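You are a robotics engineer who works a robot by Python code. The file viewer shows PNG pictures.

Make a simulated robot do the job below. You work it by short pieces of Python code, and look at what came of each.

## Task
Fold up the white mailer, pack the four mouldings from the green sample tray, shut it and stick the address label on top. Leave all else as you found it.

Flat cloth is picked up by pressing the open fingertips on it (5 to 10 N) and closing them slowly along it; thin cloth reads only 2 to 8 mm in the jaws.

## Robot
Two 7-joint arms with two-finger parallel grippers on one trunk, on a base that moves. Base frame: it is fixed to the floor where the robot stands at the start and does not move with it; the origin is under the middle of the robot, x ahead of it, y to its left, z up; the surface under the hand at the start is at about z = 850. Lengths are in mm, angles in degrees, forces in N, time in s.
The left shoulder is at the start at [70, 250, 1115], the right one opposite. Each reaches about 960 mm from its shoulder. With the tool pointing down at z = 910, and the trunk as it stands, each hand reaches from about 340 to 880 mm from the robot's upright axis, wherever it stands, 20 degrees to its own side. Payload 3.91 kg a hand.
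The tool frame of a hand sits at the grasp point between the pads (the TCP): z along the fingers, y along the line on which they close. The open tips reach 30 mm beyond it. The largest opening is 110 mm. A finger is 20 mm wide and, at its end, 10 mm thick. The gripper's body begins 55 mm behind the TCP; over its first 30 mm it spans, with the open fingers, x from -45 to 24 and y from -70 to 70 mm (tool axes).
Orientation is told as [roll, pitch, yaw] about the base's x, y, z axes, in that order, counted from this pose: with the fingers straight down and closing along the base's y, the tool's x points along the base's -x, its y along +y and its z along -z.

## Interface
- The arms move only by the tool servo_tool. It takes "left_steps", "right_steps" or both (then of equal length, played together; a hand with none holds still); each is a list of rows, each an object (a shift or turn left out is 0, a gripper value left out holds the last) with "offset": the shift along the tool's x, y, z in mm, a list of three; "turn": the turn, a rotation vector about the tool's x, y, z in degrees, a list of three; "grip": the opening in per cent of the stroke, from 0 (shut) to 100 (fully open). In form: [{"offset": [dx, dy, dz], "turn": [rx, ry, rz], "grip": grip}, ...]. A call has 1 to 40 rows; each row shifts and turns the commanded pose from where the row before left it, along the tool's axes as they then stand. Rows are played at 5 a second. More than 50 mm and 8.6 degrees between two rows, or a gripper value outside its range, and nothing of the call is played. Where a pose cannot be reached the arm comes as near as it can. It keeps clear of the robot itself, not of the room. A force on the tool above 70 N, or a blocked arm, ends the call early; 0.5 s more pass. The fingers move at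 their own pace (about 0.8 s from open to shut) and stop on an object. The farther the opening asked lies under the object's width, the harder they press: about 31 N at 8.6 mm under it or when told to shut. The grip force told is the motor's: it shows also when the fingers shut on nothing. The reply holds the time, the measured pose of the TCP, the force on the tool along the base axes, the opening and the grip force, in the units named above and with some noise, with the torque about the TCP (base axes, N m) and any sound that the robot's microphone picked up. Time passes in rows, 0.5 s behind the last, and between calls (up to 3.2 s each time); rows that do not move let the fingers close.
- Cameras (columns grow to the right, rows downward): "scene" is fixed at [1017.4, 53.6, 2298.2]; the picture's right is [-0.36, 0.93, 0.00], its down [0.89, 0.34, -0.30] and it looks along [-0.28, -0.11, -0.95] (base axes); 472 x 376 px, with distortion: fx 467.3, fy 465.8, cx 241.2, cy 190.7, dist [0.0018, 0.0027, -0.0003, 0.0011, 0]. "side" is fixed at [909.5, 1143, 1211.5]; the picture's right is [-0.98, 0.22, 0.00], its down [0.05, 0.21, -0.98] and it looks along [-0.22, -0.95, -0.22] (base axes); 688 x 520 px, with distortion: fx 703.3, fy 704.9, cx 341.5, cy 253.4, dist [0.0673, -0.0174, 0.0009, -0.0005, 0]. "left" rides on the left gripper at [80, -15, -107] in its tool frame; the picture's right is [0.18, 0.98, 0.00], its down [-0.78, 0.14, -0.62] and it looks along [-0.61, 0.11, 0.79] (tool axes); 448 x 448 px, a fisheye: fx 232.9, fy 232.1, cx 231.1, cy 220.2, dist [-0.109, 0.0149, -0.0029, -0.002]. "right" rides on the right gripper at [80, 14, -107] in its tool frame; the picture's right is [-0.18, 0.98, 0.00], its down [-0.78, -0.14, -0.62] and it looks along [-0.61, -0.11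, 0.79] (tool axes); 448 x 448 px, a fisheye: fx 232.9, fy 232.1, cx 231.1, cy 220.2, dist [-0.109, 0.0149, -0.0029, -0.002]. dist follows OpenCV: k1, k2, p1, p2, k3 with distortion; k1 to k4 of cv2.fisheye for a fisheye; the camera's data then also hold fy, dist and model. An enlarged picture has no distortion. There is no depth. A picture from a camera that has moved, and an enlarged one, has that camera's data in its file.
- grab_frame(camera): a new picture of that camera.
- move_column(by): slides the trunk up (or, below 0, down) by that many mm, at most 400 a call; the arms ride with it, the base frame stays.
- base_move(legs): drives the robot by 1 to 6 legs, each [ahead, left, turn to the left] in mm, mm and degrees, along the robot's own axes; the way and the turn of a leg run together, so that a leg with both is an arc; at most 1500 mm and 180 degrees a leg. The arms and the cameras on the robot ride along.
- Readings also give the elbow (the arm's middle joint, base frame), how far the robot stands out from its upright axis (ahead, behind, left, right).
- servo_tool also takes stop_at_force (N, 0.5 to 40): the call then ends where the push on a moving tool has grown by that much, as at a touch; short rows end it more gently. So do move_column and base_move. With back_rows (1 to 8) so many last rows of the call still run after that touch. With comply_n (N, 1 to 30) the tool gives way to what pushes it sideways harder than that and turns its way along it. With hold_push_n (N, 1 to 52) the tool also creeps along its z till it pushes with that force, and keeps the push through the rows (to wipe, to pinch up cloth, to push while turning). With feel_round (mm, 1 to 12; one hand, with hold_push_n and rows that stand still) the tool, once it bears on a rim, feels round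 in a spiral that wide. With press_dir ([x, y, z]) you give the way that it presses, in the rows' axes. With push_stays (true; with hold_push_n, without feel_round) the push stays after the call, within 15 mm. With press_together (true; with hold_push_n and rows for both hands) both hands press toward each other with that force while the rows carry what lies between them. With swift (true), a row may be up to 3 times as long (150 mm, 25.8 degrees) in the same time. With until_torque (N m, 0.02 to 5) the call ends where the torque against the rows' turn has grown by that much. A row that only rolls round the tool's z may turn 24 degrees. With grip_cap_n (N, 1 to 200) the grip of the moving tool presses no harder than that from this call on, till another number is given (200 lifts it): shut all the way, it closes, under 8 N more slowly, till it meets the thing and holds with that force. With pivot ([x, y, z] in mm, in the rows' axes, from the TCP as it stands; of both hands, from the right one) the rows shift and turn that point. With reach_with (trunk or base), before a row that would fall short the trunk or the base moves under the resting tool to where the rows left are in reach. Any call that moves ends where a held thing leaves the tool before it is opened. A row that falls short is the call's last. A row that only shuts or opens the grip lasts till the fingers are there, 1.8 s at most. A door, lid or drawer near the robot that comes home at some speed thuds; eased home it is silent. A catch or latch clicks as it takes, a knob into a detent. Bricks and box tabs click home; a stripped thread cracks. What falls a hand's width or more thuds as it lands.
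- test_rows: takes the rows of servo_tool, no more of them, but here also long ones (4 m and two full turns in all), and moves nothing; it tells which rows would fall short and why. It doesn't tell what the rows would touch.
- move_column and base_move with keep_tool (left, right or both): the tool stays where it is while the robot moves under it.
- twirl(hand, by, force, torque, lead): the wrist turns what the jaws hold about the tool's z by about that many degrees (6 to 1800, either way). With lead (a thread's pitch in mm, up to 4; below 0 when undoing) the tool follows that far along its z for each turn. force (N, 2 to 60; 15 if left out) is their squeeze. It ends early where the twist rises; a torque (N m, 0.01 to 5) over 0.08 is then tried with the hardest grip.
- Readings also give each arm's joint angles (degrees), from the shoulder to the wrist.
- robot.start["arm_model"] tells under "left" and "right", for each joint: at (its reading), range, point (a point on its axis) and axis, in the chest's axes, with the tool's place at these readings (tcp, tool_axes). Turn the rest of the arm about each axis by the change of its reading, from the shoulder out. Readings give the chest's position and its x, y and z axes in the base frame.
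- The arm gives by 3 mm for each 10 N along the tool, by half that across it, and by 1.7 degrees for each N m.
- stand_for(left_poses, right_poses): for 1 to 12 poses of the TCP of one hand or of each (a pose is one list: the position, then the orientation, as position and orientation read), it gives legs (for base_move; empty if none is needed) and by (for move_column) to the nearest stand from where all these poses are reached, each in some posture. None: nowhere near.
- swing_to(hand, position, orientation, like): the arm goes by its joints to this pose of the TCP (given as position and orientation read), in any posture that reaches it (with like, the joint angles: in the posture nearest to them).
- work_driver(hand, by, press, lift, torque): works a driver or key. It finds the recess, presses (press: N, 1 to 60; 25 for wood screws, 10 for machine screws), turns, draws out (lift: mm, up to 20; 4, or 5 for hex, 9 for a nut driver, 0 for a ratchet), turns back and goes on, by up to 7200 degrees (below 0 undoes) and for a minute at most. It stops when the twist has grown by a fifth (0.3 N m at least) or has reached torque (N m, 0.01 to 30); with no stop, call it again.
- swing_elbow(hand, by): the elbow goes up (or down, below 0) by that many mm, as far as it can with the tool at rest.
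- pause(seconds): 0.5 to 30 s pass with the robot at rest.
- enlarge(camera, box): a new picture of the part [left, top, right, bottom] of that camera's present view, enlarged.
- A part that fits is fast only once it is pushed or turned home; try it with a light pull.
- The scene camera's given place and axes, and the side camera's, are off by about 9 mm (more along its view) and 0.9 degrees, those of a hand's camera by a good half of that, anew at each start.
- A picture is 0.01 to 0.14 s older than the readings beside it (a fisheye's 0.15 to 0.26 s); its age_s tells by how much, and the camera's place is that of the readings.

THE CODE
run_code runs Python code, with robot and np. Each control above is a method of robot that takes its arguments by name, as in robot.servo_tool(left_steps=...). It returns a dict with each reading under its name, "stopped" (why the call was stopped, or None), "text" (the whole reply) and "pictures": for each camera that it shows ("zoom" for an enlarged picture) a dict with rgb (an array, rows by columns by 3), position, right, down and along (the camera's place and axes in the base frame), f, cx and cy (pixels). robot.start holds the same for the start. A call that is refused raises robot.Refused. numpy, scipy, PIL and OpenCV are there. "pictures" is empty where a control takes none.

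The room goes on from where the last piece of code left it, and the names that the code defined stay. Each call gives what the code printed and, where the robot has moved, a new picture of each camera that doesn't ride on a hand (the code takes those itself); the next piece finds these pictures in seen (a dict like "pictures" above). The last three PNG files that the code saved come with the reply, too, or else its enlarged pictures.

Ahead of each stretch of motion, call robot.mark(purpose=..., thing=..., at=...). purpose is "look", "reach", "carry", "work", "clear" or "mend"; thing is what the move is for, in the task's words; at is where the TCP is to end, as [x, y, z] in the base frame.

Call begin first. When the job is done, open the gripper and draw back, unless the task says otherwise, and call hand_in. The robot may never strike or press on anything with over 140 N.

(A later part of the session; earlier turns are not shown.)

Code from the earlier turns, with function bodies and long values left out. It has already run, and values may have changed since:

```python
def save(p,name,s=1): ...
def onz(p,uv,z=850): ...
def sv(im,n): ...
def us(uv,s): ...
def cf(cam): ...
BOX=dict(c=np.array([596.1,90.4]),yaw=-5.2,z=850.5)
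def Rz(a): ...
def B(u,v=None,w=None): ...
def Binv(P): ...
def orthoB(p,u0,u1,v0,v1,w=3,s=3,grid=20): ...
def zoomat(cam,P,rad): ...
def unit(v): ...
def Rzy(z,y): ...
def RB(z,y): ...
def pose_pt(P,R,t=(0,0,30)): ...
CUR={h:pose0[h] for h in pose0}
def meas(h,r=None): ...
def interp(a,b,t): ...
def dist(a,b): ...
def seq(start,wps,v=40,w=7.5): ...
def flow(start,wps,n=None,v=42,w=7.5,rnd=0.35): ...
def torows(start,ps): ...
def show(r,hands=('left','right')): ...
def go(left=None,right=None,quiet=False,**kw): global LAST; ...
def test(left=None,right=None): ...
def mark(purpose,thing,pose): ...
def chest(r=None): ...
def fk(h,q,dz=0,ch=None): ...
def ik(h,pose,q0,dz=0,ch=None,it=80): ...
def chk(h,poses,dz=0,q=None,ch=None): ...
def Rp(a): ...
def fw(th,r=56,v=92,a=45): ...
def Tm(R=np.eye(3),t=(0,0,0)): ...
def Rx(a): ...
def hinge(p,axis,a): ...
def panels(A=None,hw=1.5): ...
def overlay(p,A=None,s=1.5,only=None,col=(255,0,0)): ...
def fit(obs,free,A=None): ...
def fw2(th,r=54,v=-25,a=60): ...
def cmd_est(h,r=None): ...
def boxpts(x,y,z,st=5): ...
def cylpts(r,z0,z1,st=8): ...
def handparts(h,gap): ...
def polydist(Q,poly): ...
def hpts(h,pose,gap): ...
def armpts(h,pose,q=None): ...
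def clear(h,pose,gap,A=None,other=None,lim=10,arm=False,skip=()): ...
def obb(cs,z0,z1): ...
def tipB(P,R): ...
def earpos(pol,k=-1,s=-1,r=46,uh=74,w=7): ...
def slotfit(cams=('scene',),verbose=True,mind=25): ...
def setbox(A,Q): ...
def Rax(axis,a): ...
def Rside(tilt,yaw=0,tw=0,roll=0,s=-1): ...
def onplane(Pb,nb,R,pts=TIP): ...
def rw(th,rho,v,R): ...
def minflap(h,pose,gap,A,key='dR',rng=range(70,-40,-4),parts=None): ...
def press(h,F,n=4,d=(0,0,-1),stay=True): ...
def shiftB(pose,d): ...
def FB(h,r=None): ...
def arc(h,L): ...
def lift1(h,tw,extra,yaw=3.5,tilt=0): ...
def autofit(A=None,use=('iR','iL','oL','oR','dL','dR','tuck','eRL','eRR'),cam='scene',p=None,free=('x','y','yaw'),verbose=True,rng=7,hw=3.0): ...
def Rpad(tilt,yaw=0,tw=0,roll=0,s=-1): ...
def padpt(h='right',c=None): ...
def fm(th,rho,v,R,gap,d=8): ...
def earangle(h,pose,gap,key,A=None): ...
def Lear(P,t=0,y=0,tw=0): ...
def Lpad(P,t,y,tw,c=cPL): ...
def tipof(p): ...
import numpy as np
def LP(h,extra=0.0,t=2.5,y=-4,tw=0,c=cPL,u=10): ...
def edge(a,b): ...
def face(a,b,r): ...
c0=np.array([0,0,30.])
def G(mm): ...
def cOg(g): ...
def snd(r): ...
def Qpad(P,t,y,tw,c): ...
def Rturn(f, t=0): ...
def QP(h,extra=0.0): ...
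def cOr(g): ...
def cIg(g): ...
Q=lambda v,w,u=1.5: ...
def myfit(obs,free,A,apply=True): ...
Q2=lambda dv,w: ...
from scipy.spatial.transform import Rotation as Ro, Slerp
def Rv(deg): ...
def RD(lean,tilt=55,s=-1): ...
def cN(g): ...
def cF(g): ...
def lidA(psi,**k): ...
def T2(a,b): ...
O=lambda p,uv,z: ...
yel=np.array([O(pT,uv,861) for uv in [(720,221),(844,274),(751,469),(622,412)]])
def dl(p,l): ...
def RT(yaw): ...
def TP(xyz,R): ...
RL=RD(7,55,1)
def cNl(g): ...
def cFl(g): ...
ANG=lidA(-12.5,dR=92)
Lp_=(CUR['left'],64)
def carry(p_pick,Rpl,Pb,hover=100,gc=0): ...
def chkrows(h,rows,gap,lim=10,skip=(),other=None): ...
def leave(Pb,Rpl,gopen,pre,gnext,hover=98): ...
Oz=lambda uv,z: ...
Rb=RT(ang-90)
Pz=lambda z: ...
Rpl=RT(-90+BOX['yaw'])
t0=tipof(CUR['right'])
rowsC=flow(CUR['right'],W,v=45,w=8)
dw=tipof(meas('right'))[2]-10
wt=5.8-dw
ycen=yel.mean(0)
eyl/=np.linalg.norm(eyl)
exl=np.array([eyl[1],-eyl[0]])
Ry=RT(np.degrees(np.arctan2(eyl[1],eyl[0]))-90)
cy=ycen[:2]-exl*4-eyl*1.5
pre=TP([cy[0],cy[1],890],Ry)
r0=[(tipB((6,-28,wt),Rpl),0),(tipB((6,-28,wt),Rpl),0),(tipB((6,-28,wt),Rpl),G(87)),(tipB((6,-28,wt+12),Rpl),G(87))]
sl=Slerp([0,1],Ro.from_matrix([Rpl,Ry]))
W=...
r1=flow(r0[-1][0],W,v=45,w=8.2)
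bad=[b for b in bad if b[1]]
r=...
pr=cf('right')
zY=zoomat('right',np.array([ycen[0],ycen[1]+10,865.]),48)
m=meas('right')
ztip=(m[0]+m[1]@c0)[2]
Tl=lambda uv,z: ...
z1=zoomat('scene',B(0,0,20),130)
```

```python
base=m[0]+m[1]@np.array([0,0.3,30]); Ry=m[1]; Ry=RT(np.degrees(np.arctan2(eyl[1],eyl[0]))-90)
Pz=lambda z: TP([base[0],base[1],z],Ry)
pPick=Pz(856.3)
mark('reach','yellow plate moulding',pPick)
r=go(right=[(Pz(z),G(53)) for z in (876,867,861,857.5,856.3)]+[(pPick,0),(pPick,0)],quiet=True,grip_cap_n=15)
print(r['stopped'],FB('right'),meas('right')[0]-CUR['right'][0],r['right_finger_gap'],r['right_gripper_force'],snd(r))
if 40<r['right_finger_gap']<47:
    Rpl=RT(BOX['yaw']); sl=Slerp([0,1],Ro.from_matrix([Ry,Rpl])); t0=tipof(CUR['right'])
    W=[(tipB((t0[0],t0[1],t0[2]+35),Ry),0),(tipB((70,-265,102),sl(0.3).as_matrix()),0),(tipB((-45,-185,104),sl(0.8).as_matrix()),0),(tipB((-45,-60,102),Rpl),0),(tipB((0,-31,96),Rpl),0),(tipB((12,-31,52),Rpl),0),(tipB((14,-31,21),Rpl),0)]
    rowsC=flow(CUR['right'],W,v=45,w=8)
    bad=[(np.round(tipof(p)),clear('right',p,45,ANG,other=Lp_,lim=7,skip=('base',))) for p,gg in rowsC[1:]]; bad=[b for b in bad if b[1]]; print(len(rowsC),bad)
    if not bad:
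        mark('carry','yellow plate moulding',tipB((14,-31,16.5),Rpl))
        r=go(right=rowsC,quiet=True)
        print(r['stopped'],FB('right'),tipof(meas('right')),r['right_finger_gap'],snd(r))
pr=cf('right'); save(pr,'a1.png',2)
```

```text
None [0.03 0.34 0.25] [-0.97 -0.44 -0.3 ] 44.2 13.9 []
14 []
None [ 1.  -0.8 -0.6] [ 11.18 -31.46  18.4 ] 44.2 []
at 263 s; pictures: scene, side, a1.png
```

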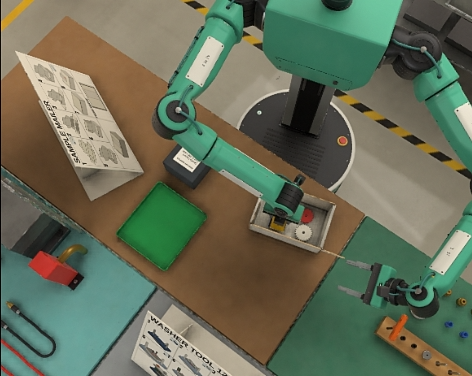

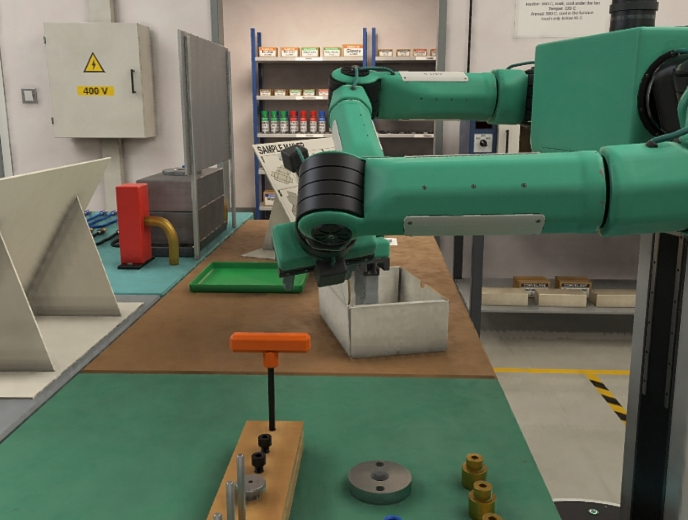

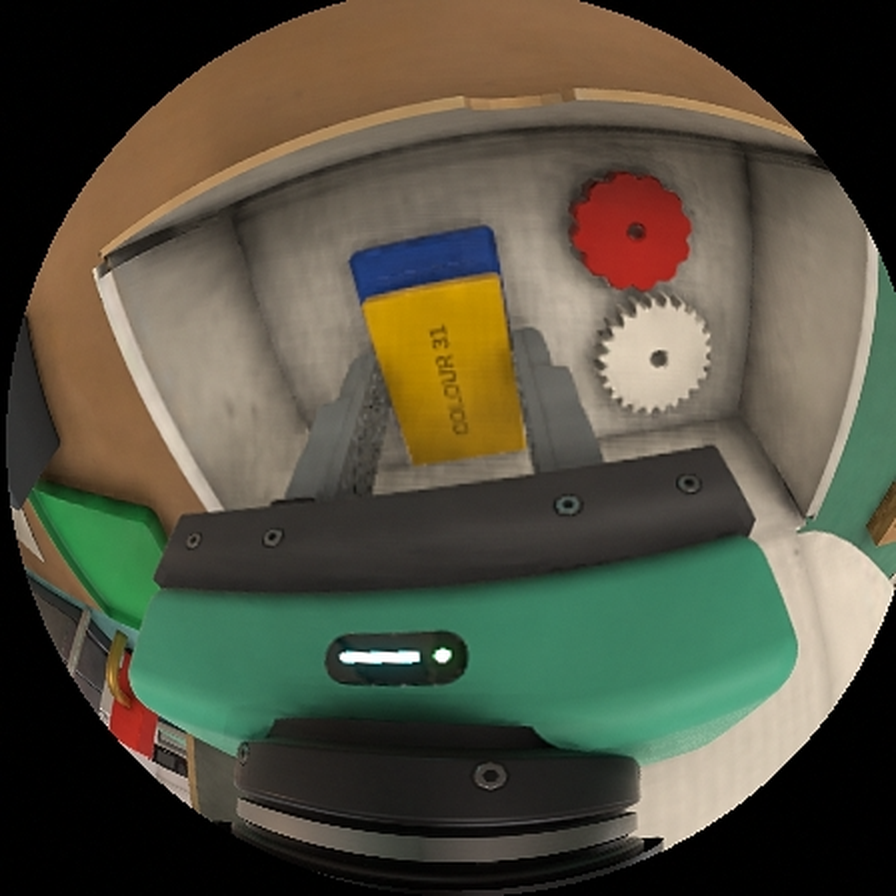

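```python
rows=[(tipB((17,-31,w),Rpl),0) for w in (20,18,15,12,9.5)]; rows+=[rows[-1]]*2
mark('carry','yellow plate moulding',tipB((14,-31,16.5),Rpl))
r=go(right=rows,quiet=True,grip_cap_n=30)
print(r['stopped'],FB('right'),tipof(meas('right')),r['right_finger_gap'],r['right_gripper_force'],snd(r))
Rp_=(meas('right'),44)
for psi in (2,5,8,11): print(psi,clear('right',Rp_[0],44,lidA(psi,dR=92),lim=8,skip=('base',)))
g=64
W2=[(pose_pt(B(u,v,w),RL,cNl(g)),G(g)) for u,v,w in [(97,153,134),(85,150,132),(60,150,131),(45,144,131),(34,132,132),(30,117,134),(32,103,134)]]
for (p,gg),A in zip(W2,[lidA(-12.5),lidA(-10),lidA(5,dL=12),lidA(5,dL=33),lidA(5,dL=55),lidA(3,dL=78),lidA(-3,dL=96)]): print(np.round(tipof(p)),clear('left',p,g,A,other=Rp_,lim=12))
for P,A,gg in [((102,68,134),lidA(-10,dL=140),46),((85,58,134),lidA(-7,dL=175),9)]:
    print(P,clear('left',pose_pt(B(*P),RL,cFl(gg)),gg,A,other=Rp_,lim=14))
for ph in (100,120,140,160): print(ph,clear('right',Rp_[0],44,lidA(0,dL=ph),lim=20,skip=('base','table','oR','iR','eFR','eRR','dR')))
pl=cf('left'); sv(overlay(pl,ANG,2,only=['lid','tuck','dL','oL']),'a1.png')
```

```text
None [-1.71 -0.61 14.05] [ 15.13 -31.13  15.1 ] 43.8 29.9 []
2 wrist~lid 3; wrist~tuck -1
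5 body~lid 8; wrist~lid -1; wrist~tuck -1
8 body~lid 4; wrist~lid -1; wrist~tuck -1
11 body~lid 1; wrist~lid -1; wrist~tuck -1
[139. 153. 129.] f+~dL 2
[127. 150. 127.] f+~dL -1
[102. 150. 126.] f+~dL -1
[ 87. 144. 126.] f+~dL -1
[ 76. 132. 127.] f+~dL -1
[ 72. 117. 129.] f+~dL -1
[ 74. 103. 129.] f+~dL -1
(102, 68, 134) f+~dL -1; f+~OTHER 36; f-~lid 12; f-~dL 12
(85, 58, 134) f+~lid 6; f+~dL 1; f+~OTHER 38; f-~lid 0; f-~dL 1; body~lid 10; body~dL 10
100 f+~table 15; f-~table 15; body~lid 14; wrist~lid 7; wrist~tuck 4
120 f+~table 15; f-~table 15; body~lid 14; wrist~lid 7; wrist~tuck 4
140 f+~table 15; f-~table 15; body~lid 14; wrist~lid 7; wrist~tuck 4
160 f+~table 15; f-~table 15; body~lid 14; body~dL 18; wrist~lid 7; wrist~tuck 4
at 264 s; pictures: scene, side, a1.png
```

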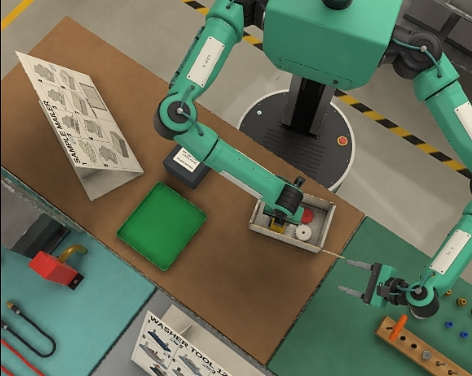

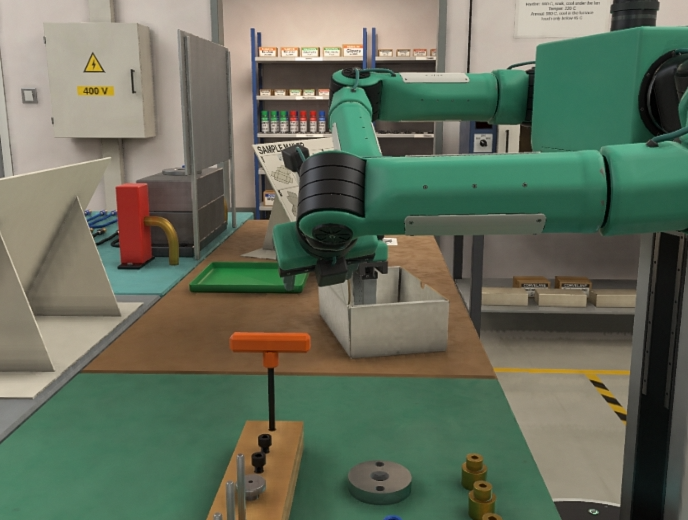

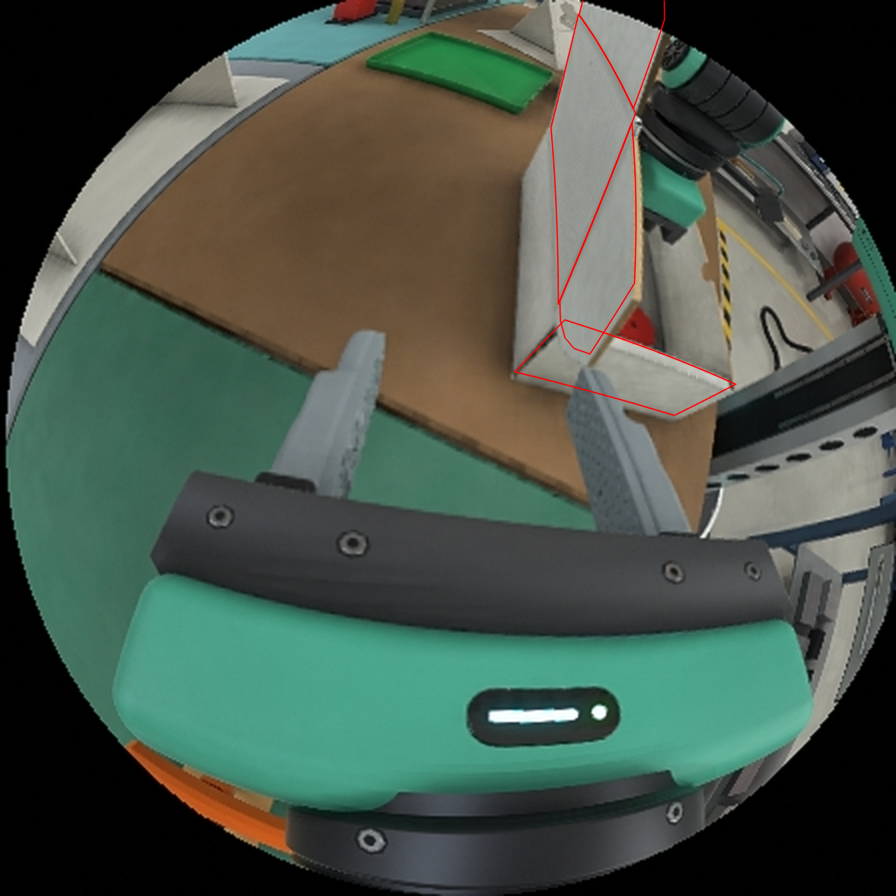

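```python
W1=[(pose_pt(B(104,178,143),RL,cNl(g)),G(g)),(pose_pt(B(102,153,134),RL,cNl(g)),G(g))]
rowsA=seq(CUR['left'],[(p,gg,16) for p,gg in W1])
rr=[(tipB((17,-31,w),Rpl),0) for w in np.linspace(8,4.5,len(rowsA))]
mark('reach','mailer left dust flap',W1[-1][0])
r=go(left=rowsA,right=rr,quiet=True)
print(r['stopped'],FB('left'),FB('right'),tipof(meas('right')))
W2=[(pose_pt(B(u,v,w),RL,cNl(g)),G(g)) for u,v,w in [(85,151,132),(62,150,131),(46,144,131),(35,132,132),(31,117,134),(33,103,134)]]
rows2=flow(CUR['left'],W2,v=11,rnd=0.25)
mark('work','mailer left dust flap',W2[-1][0])
r=go(left=rows2,quiet=True)
print(r['stopped'],FB('left'),FB('right'),padpt('left',cNl(g)),snd(r))
pl=cf('left'); A=lidA(-4,dL=95)
z1=zoomat('scene',B(30,40,110),170)
sv(overlay(z1,A,2,only=['F','R','lid','tuck','dL','dR']),'a1.png'); sv(overlay(pl,A,2,only=['F','R','lid','tuck','dL','dR']),'a3.png')
```

```text
None [ 0.6 -0.  -0.7] [-1.01 -1.79 27.  ] [ 15.38 -30.74  14.9 ]
None [ 1.22  3.69 -1.1 ] [-0.6 -0.7 25.4] [ 33.63 104.25 135.33] []
at 269 s; pictures: scene, side, a1.png, a3.png
```

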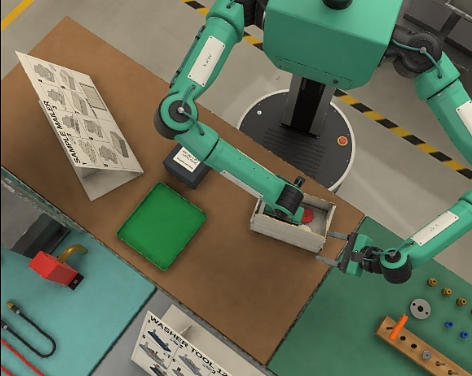

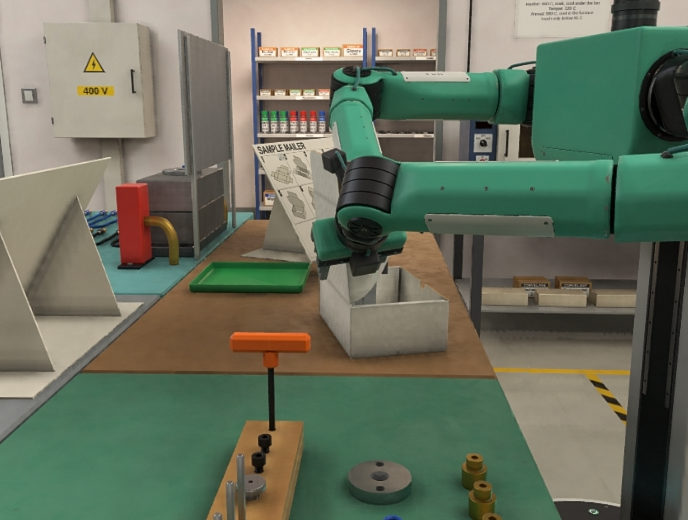

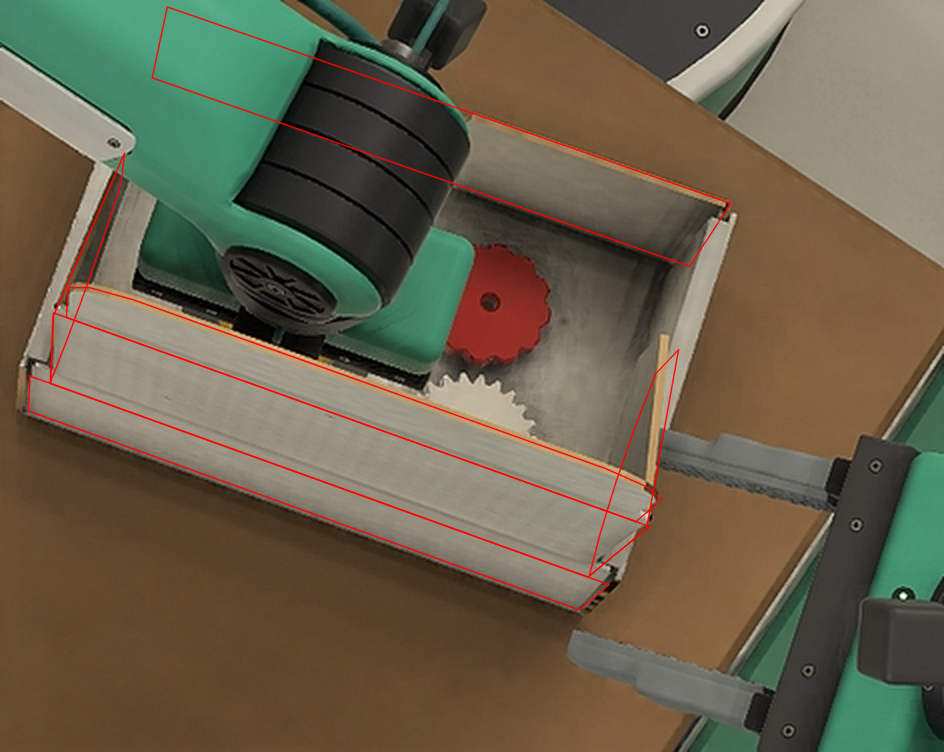

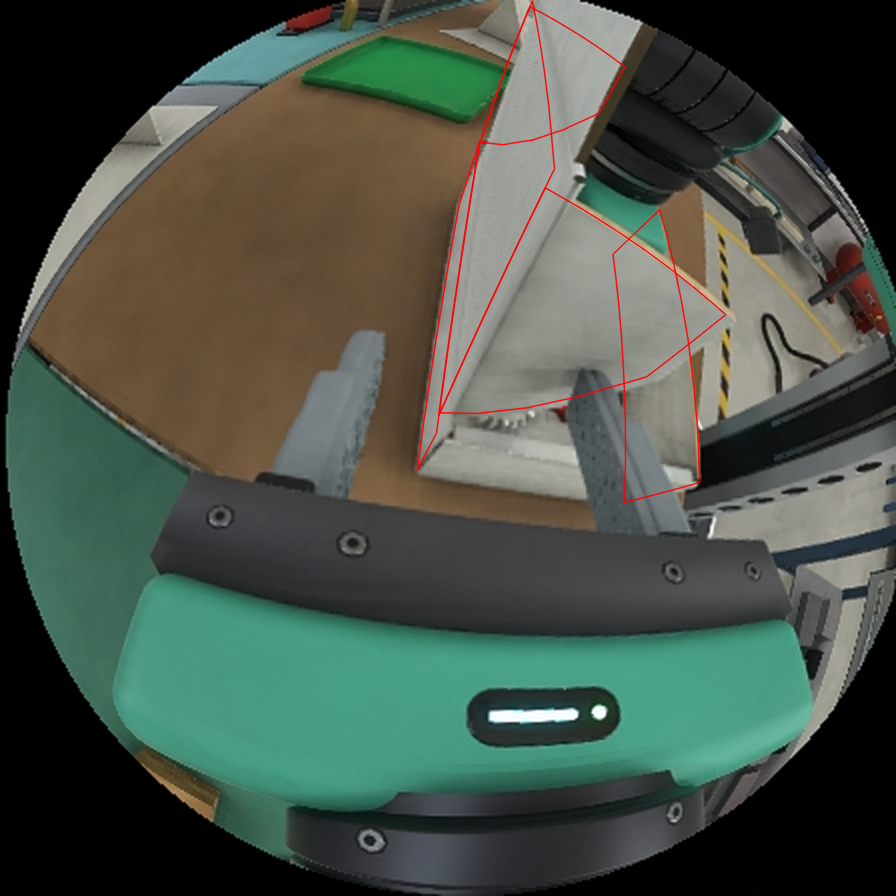

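```python
rows=[(pose_pt(B(34,91,134),RL,cNl(64)),G(64)),(pose_pt(B(38,80,134),RL,cNl(64)),G(64))]
gp=64
for uf,v,gg in [(106,72,56),(101,66,46),(96,62,36),(91,59,26),(87,57,17),(84.5,56,11),(84,56,9)]:
    rows.append((pose_pt(B(uf,v,134),RL,cFl(gg)),G(gp))); gp=gg
rows+=[(rows[-1][0],G(9))]*2
mark('work','mailer left dust flap',rows[-1][0])
r=go(left=rows,quiet=True,grip_cap_n=12)
print(r['stopped'],FB('left'),FB('right'),padpt('left',c0),r['left_finger_gap'],r['left_gripper_force'],r['right_gripper_force'],snd(r))
pl=cf('left'); save(pl,'a3.png',2)
z1=zoomat('scene',B(30,20,110),170); sv(overlay(z1,lidA(-7,dL=175),2,only=['F','R','lid','tuck','dL','dR','oL','oR']),'a1.png')
```

```text
stopped in row 11 (left hand): the held thing left the tool; the commanded pose is now the measured one [-0.99  0.26  1.18] [-0.03 -0.13 25.26] [ 82.18  57.04 134.52] 12.1 1.2 29.5 []
at 274 s; pictures: scene, side, a3.png, a1.png
```

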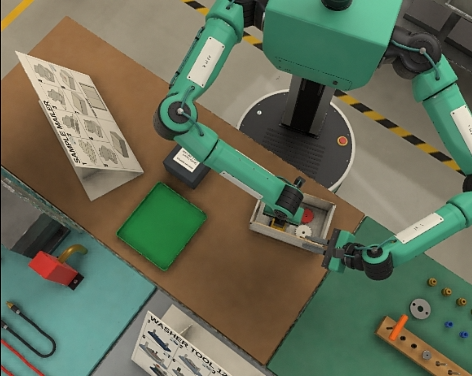

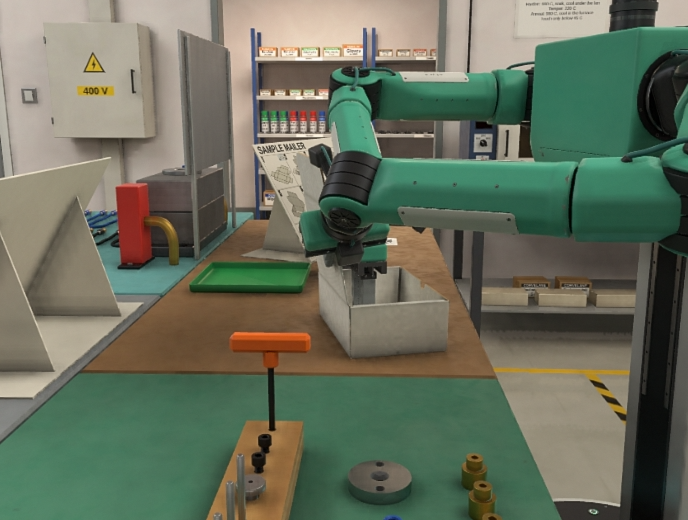

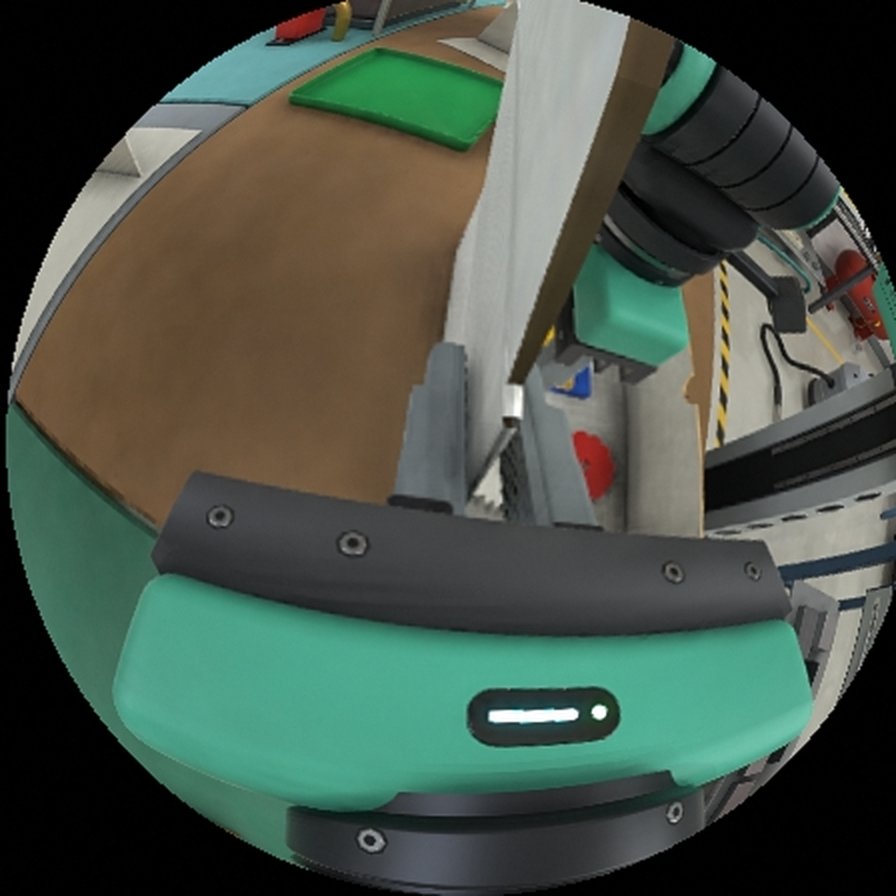

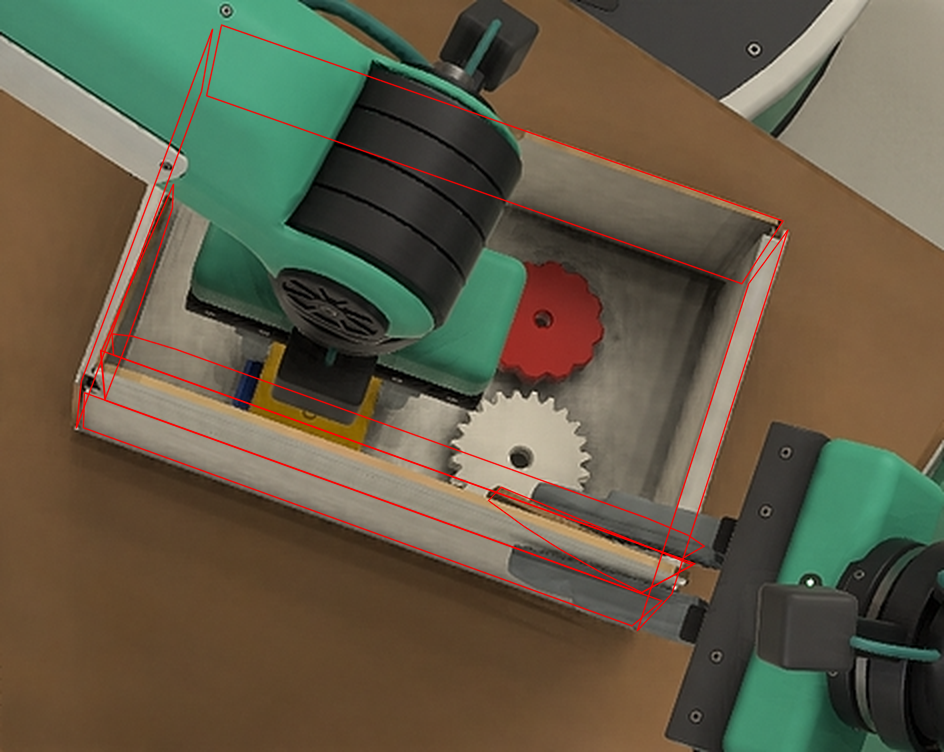

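```python
p=CUR['left']
mark('work','mailer left dust flap',p)
r=go(left=[(p,G(8)),(p,G(8))],quiet=True)
print(r['stopped'],FB('left'),r['left_finger_gap'],r['left_gripper_force'],snd(r))
```

```text
None [-1.07  0.71  0.23] 9.7 4.8 []
at 275 s; pictures: scene, side
```

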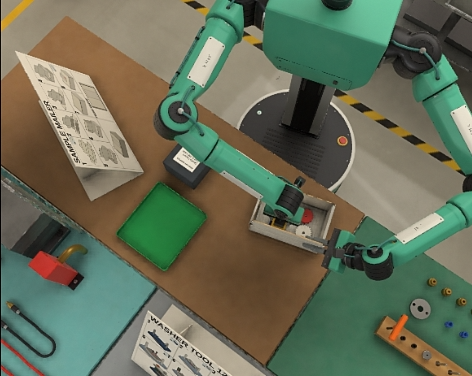

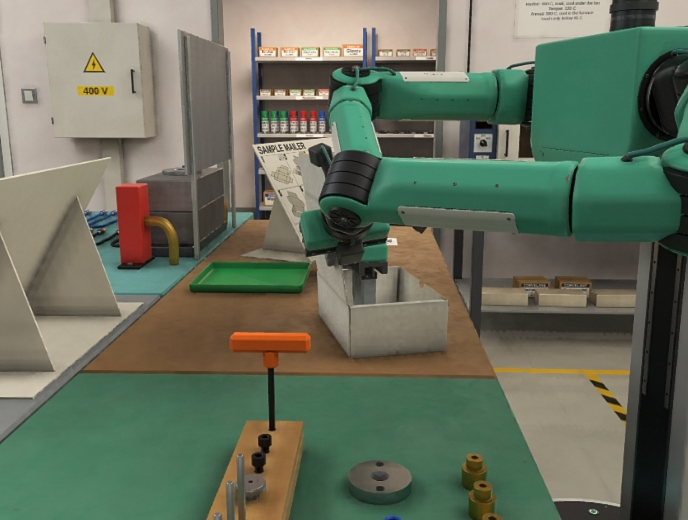

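```python
ANG=lidA(-12,dL=91,dR=92)
RH=Rside(82,0,0,0,s=1)
pH=tipB((18,108.3,88.6),RH)
print('holder',clear('left',pH,50,ANG,lim=12))
chk('left',[pH])
def RS(th): return Rv(-th)@Rside(0)       # th>0: wrist toward the robot
print(np.round(RS(30),2))
def ridge(psi,Rw=None):
    Rw=ANG['R'] if Rw is None else Rw
    H=np.array([71.5+75*np.cos(np.radians(Rw)),1.5+75*np.sin(np.radians(Rw))])
    return H+139*np.array([-np.sin(np.radians(psi)),np.cos(np.radians(psi))])
def tuckpt(psi,phi,r,Rw=None):
    th=np.radians(psi+phi); return ridge(psi,Rw)+r*np.array([-np.sin(th),np.cos(th)])
vC=-15
poses=[]
for psi,phi in [(-12,0),(-12,30),(-13,60),(-14,90),(-15,110),(-16,122)]:
    q=tuckpt(psi,phi,38); p=tipB((q[0],vC,q[1]),RS(psi+phi)); poses.append(p)
    print(psi,phi,np.round(q),clear('right',p,3,lidA(psi,tuck=phi),other=(pH,50),lim=18,arm=False))
chk('right',[tipB((-5,-25,120),RT(0)),tipB((20,-20,250),RT(-60))]+poses)
```

```text
holder f+~eFL 10; f+~oL 0; f+~iL 1; f-~eRL 4; f-~oL 0; f-~iL 1; f-~dL 3
[ 38.  58. -56.  94. -29.  58. -97.] err 0 0 margin 50 elbowB [-303.  496.  194.] wristB [ 18. 326. 119.]
[[-0.01  0.87  0.5 ]
 [ 1.    0.    0.  ]
 [ 0.    0.5  -0.87]]
-12 0 [113. 250.] f+~tuck -0; f-~tuck -0
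-12 30 [ 93. 248.] f+~tuck -0; f-~tuck -0
-13 60 [ 79. 238.] f+~tuck -0; f-~tuck -0
-14 90 [ 73. 220.] f+~tuck -0; f-~tuck -0
-15 110 [ 74. 207.] f+~tuck -0; f-~tuck -0
-16 122 [ 78. 200.] f+~tuck -0; f-~tuck -0
[  96.   10. -101.   96.  -85.   79.  -95.] err 0 0 margin 33 elbowB [ -60. -385.  407.] wristB [ -5. -25. 340.]
[ 111.    8. -101.   89.  -69.   83.  -43.] err 0 0 margin 31 elbowB [ -82. -375.  506.] wristB [ 20. -20. 470.]
[ 107.   -1. -105.   56.  -58.   94.  -35.] err 0 0 margin 21 elbowB [ -71. -306.  476.] wristB [158. -15. 465.]
[ 110.    8. -101.   88.  -88.   79.  -11.] err 0 0 margin 31 elbowB [ -78. -369.  497.] wristB [ 25. -15. 458.]
[ 112.    7. -108.  107. -120.   78.   17.] err 0 0 margin 30 elbowB [ -83. -364.  511.] wristB [-81. -15. 388.]
[ 117.   -6. -127.  113. -146.   90.   47.] err 0 0 margin 17 elbowB [ -95. -277.  532.] wristB [-141.  -15.  274.]
[ 113.  -17. -139.  109. -155.  104.   59.] err 0 0 margin 6 elbowB [-100. -208.  502.] wristB [-145.  -15.  188.]
[ 109.  -21. -146.  104. -160.  112.   63.] err 0 0 margin 1 elbowB [ -99. -181.  468.] wristB [-134.  -15.  139.]
at 275 s; pictures: none, as the robot has not moved
```

```python
print([j['range'] for j in robot.start['arm_model']['right']['joints']] if 'joints' in robot.start['arm_model']['right'] else robot.start['arm_model']['right'].keys())
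def RS(th,tilt=0): return Rv(-th)@Rside(tilt)
for tilt,vC in [(25,5),(40,15)]:
    poses=[]
    print('tilt',tilt)
    for psi,phi in [(-12,0),(-12,30),(-13,60),(-14,90),(-15,110),(-16,125)]:
        q=tuckpt(psi,phi,40); p=tipB((q[0],vC,q[1]),RS(psi+phi,tilt)); poses.append(p)
        print(psi,phi,np.round(q),clear('right',p,3,lidA(psi,tuck=phi),other=(pH,50),lim=18,arm=False,skip=('tuck',)))
    chk('right',poses)
```

```text
dict_keys(['at', 'range', 'point', 'axis', 'slides', 'tcp', 'tool_axes'])
tilt 25
-12 0 [113. 251.] 
-12 30 [ 92. 250.] 
-13 60 [ 78. 239.] 
-14 90 [ 71. 221.] 
-15 110 [ 72. 207.] 
-16 125 [ 76. 197.] wrist~F 11; wrist~eFR 16; wrist~oR 17; wrist~iR 16
[ 99.  10. -93.  68. -58.  77. -32.] err 0 0 margin 33 elbowB [ -63. -387.  429.] wristB [155. -88. 446.]
[101.  18. -93.  95. -91.  61. -15.] err 0 0 margin 41 elbowB [ -76. -443.  437.] wristB [ 31. -88. 440.]
[  99.   20.  -98.  113. -134.   61.    8.] err 0 0 margin 30 elbowB [ -78. -455.  424.] wristB [-68. -88. 375.]
[ 117.    3. -132.  120. -164.   71.   51.] err 26 8 margin 0 elbowB [ -92. -345.  535.] wristB [-124.  -88.  269.]
[ 125.  -23. -147.  116. -164.   90.   79.] err 24 10 margin 0 elbowB [-145. -169.  558.] wristB [-150.  -54.  205.]
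[ 116.  -23. -147.  110. -164.  103.   75.] err 28 18 margin 0 elbowB [-120. -169.  511.] wristB [-143.  -33.  167.]
tilt 40
-12 0 [113. 251.] 
-12 30 [ 92. 250.] 
-13 60 [ 78. 239.] 
-14 90 [ 71. 221.] 
-15 110 [ 72. 207.] body~dR 18
-16 125 [ 76. 197.] body~dR 7; wrist~F 13; wrist~eFR 15; wrist~oR 11; wrist~iR 13
[ 94.  16. -88.  74. -56.  66. -34.] err 0 0 margin 39 elbowB [ -66. -428.  392.] wristB [ 148. -126.  416.]
[ 95.  23. -89.  97. -89.  49. -21.] err 0 0 margin 46 elbowB [ -82. -476.  398.] wristB [  40. -126.  411.]
[  84.   26.  -85.  113. -136.   50.   -7.] err 0 0 margin 28 elbowB [ -89. -493.  328.] wristB [ -45. -126.  354.]
[  26.    2.  -38.  118. -164.   57.  -72.] err 13 5 margin 0 elbowB [-268. -336.   11.] wristB [ -93. -127.  262.]
[   8.  -13.  -25.  115. -157.   38. -119.] err 0 0 margin 7 elbowB [-381. -238.  -16.] wristB [ -96. -126.  192.]
[  10.   -5.  -30.  109. -142.   19. -135.] err 0 0 margin 18 elbowB [-370. -292.  -23.] wristB [ -83. -126.  142.]
at 275 s; pictures: none, as the robot has not moved
```

```python
print(robot.start['arm_model']['right']['range'])
for tilt,vC in [(-15,-10),(-28,-20),(0,25)]:
    poses=[]
    print('tilt',tilt,vC)
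    for psi,phi in [(-12,0),(-12,30),(-13,60),(-14,90),(-16,110),(-19,122)]:
        q=tuckpt(psi,phi,40); p=tipB((q[0],vC,q[1]),RS(psi+phi,tilt)); poses.append(p)
        c=clear('right',p,3,lidA(psi,tuck=phi),other=(pH,50),lim=18,arm=False,skip=('tuck',))
        if c: print(psi,phi,np.round(q),c)
    chk('right',poses)
```

```text
[[-66.0, 170.0], [-23.0, 147.0], [-147.0, 147.0], [2.0, 144.0], [-164.0, 164.0], [-115.0, 115.0], [-172.0, 172.0]]
tilt -15 -10
[ 108.  -12. -112.   45.  -60.  105.  -40.] err 0 0 margin 10 elbowB [ -84. -234.  478.] wristB [157.  47. 459.]
[ 114.   -2. -107.   79.  -84.   89.  -11.] err 0 0 margin 21 elbowB [ -87. -299.  520.] wristB [ 27.  47. 452.]
[ 116.   -3. -112.   98. -110.   88.   18.] err 0 0 margin 20 elbowB [ -93. -292.  532.] wristB [-77.  47. 384.]
[ 115.  -13. -125.  104. -131.   99.   45.] err 0 0 margin 10 elbowB [-101. -227.  520.] wristB [-135.   47.  272.]
[ 110.  -20. -134.  100. -141.  110.   56.] err 0 0 margin 3 elbowB [-102. -184.  480.] wristB [-138.   47.  192.]
[ 106.  -23. -140.   96. -146.  115.   59.] err 1 0 margin 0 elbowB [-101. -167.  453.] wristB [-125.   47.  151.]
tilt -28 -20
-19 122 [ 82. 199.] body~OTHER 45
[ 107.  -19. -117.   38.  -64.  113.  -44.] err 0 0 margin 2 elbowB [ -94. -191.  466.] wristB [154.  83. 441.]
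[ 115.   -9. -113.   72.  -81.   97.  -12.] err 0 0 margin 14 elbowB [ -96. -252.  525.] wristB [ 33.  83. 435.]
[ 117.  -10. -116.   90. -103.   96.   18.] err 0 0 margin 13 elbowB [-103. -247.  535.] wristB [-64.  83. 372.]
[ 115.  -18. -126.   96. -121.  105.   44.] err 0 0 margin 5 elbowB [-107. -197.  510.] wristB [-118.   83.  268.]
[ 109.  -23. -134.   92. -130.  115.   56.] err 1 0 margin 0 elbowB [-106. -166.  469.] wristB [-119.   83.  194.]
[ 106.  -23. -139.   88. -133.  115.   61.] err 30 3 margin 0 elbowB [-100. -167.  449.] wristB [-86.  67. 161.]
tilt 0 25
[ 106.   -8. -104.   49.  -58.   96.  -36.] err 0 0 margin 15 elbowB [ -74. -263.  468.] wristB [159.  25. 467.]
[ 109.    2. -100.   82.  -87.   80.  -10.] err 0 0 margin 25 elbowB [ -76. -330.  496.] wristB [ 25.  25. 460.]
[ 112.    1. -108.  102. -119.   79.   17.] err 0 0 margin 24 elbowB [ -82. -325.  511.] wristB [-83.  25. 389.]
[ 115.  -10. -124.  108. -144.   90.   44.] err 0 0 margin 13 elbowB [ -96. -248.  520.] wristB [-143.   25.  274.]
[ 111.  -19. -135.  104. -154.  103.   55.] err 0 0 margin 4 elbowB [-100. -193.  488.] wristB [-145.   25.  192.]
[ 107.  -22. -141.   99. -159.  109.   57.] err 0 0 margin 1 elbowB [-100. -174.  460.] wristB [-132.   25.  149.]
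at 275 s; pictures: none, as the robot has not moved
```

```python
vC=0
rowsO=[(pose_pt(B(87,57,134),RL,cFl(16)),G(20)),(pose_pt(B(88,62,136),RL,cFl(32)),G(40)),(pose_pt(B(89,80,143),RL,cFl(46)),G(50)),(pose_pt(B(90,108,150),RL,cFl(50)),G(50))]
sl=Slerp([0,1],Ro.from_matrix([RL,RH]))
WL=[(tipB((58,130,146),sl(0.25).as_matrix()),G(50)),(tipB((28,128,115),sl(0.8).as_matrix()),G(50)),(tipB((18,110,96),RH),G(50))]
rowsL=flow(rowsO[-1][0],WL,v=20,w=6)
print([c for c in [clear('left',p,50,ANG,other=Rp_,lim=4) for p,gg in rowsL] if c])
# right hand
R0=CUR['right'][1]; Rt=RS(-12); sl=Slerp([0,1],Ro.from_matrix([R0,Rt]))
top=tuckpt(-12,0,69+22)
r0=[(tipB((17,-31,11),R0),0),(tipB((17,-31,17),R0),0),(tipB((17,-31,17.5),R0),G(54)),(tipB((17,-31,30),R0),G(54))]
WR=[(tipB((8,-28,85),R0),G(54)),(tipB((-6,-22,170),sl(0.15).as_matrix()),G(40)),(tipB((12,-12,275),sl(0.55).as_matrix()),G(30)),(tipB((75,-3,318),sl(0.9).as_matrix()),G(30)),(tipB((top[0],vC,top[1]),Rt),G(30))]
rowsR=flow(r0[-1][0],WR,v=40,w=8)
for p,gg in rowsR:
    c=clear('right',p,gg*1.1,ANG,other=(pH,50),lim=10,skip=('base',))
    if c: print(np.round(tipof(p)),c)
print(len(rowsL),len(rowsR),top,test(right=r0+rowsR)['text'],test(left=rowsO+rowsL)['text'])
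```

```text
['f-~lid 3; f-~dL 3']
every row is in reach
every row is in reach
8 16 [123.74 301.34] every row is in reach every row is in reach
at 275 s; pictures: scene, side
```

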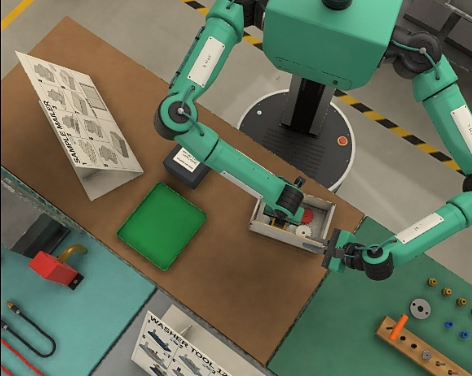

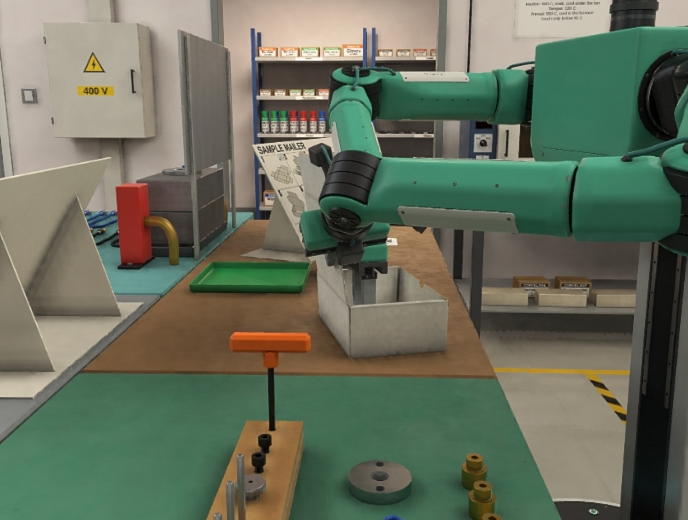

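```python
rowsO[-1]=(pose_pt(B(90,113,150),RL,cFl(50)),G(50))
WL[0]=(tipB((58,134,146),sl2_:=Slerp([0,1],Ro.from_matrix([RL,RH]))(0.25).as_matrix()),G(50))
rowsL=flow(rowsO[-1][0],WL,v=20,w=6)
mark('clear','mailer left dust flap',rowsO[-1][0])
r=go(left=rowsO,quiet=True); print(r['stopped'],FB('left'),r['left_finger_gap'])
allR=r0+rowsR; allL=rowsL+[rowsL[-1]]*(len(allR)-len(rowsL))
mark('reach','mailer tuck flap',allR[-1][0])
r=go(left=allL,right=allR,quiet=True)
print(r['stopped'],FB('left'),FB('right'),tipof(meas('left')),tipof(meas('right')),snd(r))
pr=cf('right'); pl=cf('left'); z1=zoomat('scene',B(20,10,90),170)
sv(overlay(z1,ANG,2,only=['F','R','lid','tuck','dL','dR','oL','oR']),'a1.png'); sv(overlay(pr,ANG,2,only=['F','R','lid','tuck','dL','dR']),'a2.png'); sv(overlay(pl,ANG,2,only=['F','R','lid','tuck','dL','oL']),'a3.png')
```

```text
None [ 0.1 -0.1 -0.8] 50.0
None [-0.69  1.1   0.5 ] [-0.2 -0.4  1.1] [ 15.78 109.04  95.52] [123.01   3.91 312.1 ] []
at 281 s; pictures: scene, side, a1.png, a2.png, a3.png
```

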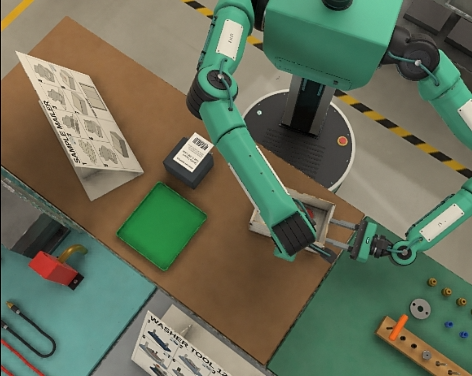

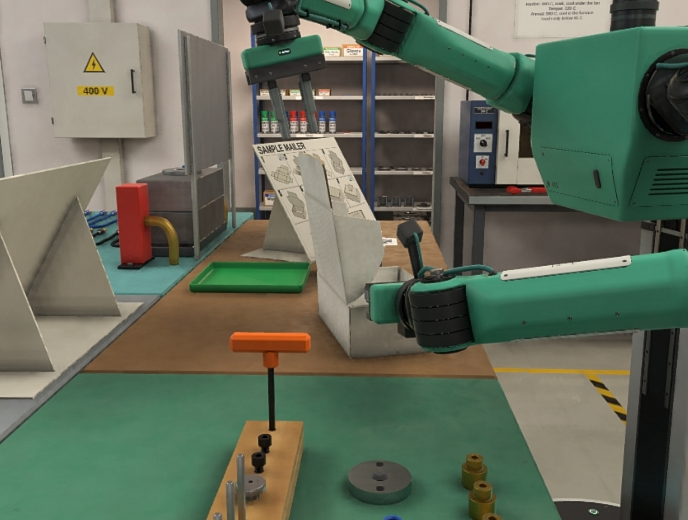

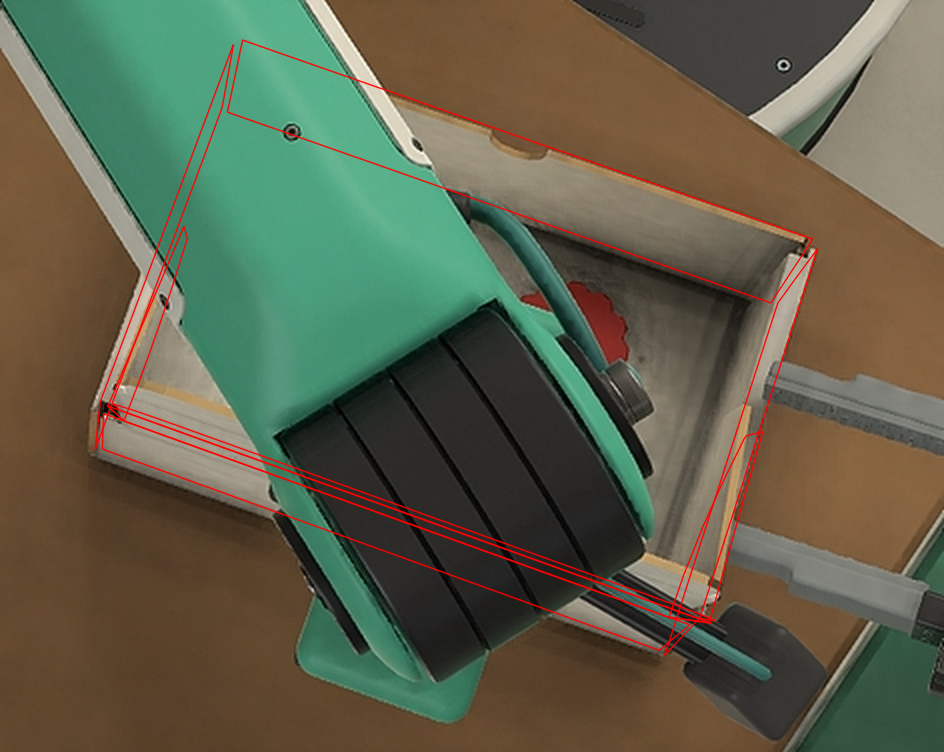

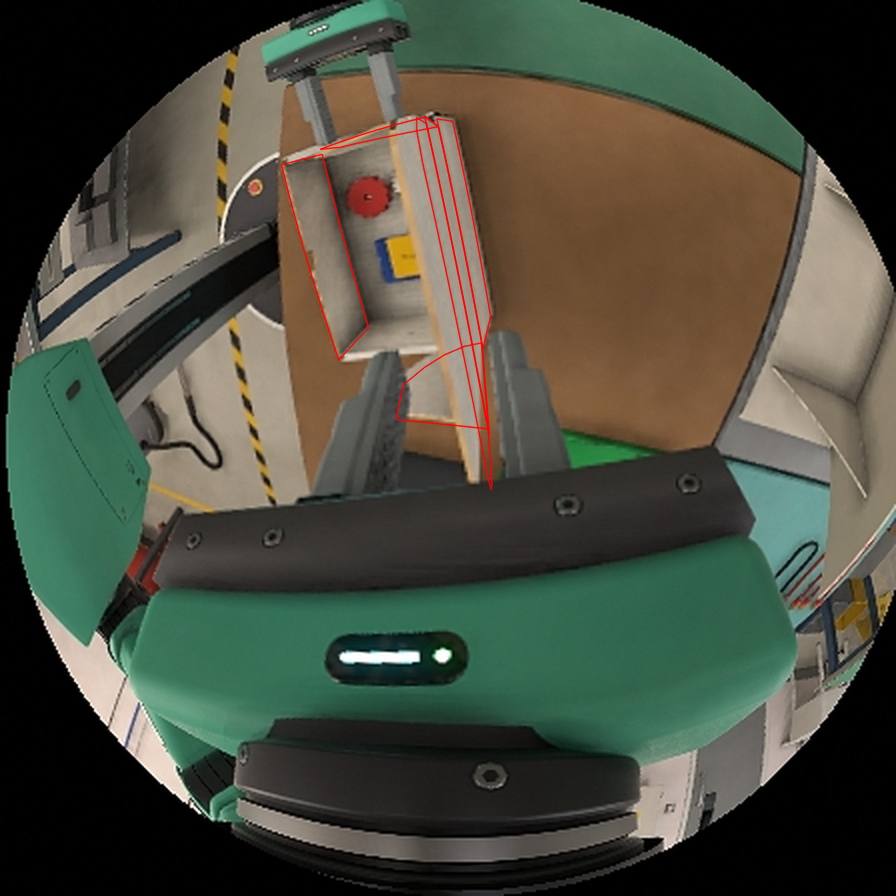

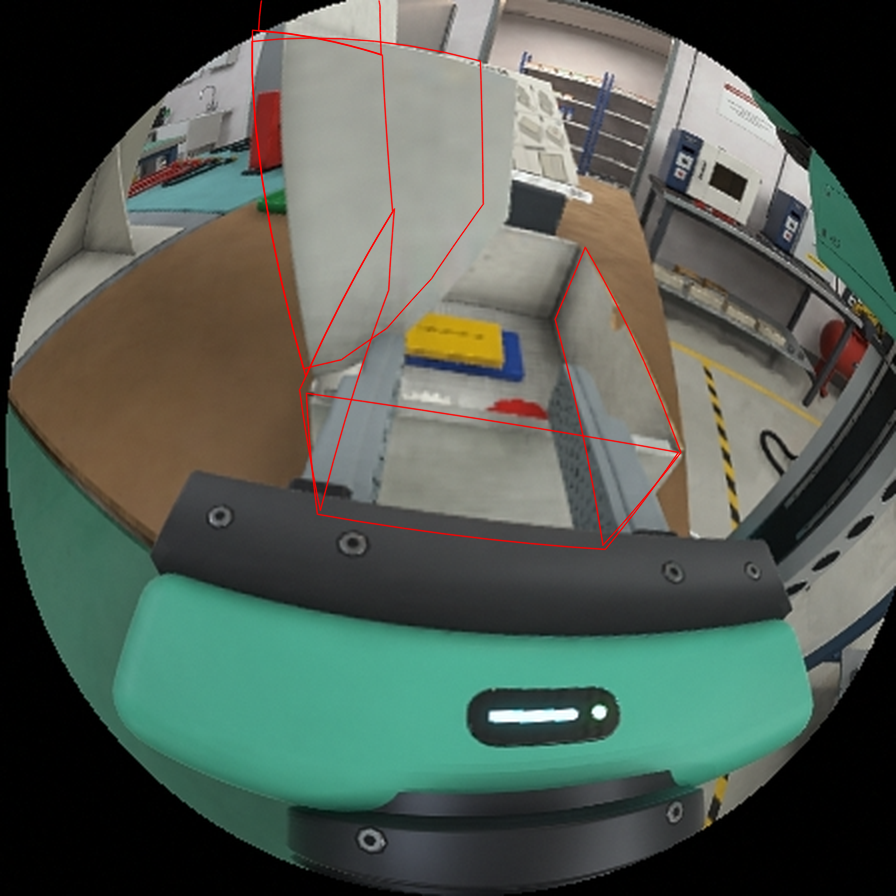

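```python
CUR['right']=meas('right'); CUR['left']=meas('left')
z2=zoomat('side',B(90,30,200),110); z3=zoomat('scene',B(0,0,60),190)
BOX['c']=BOX['c']+np.array([1.0,-1.0])
ANG=lidA(-7.5,dL=92,dR=92)
sv(overlay(z2,ANG,1.5,only=['F','R','lid','tuck','dL','dR']),'a1.png'); sv(overlay(pr,ANG,2,only=['F','R','lid','tuck','dL','dR']),'a2.png'); sv(overlay(pl,ANG,2,only=['F','R','lid','tuck','dL','oL']),'a3.png')
```

```text
at 281 s; pictures: a1.png, a2.png, a3.png
```

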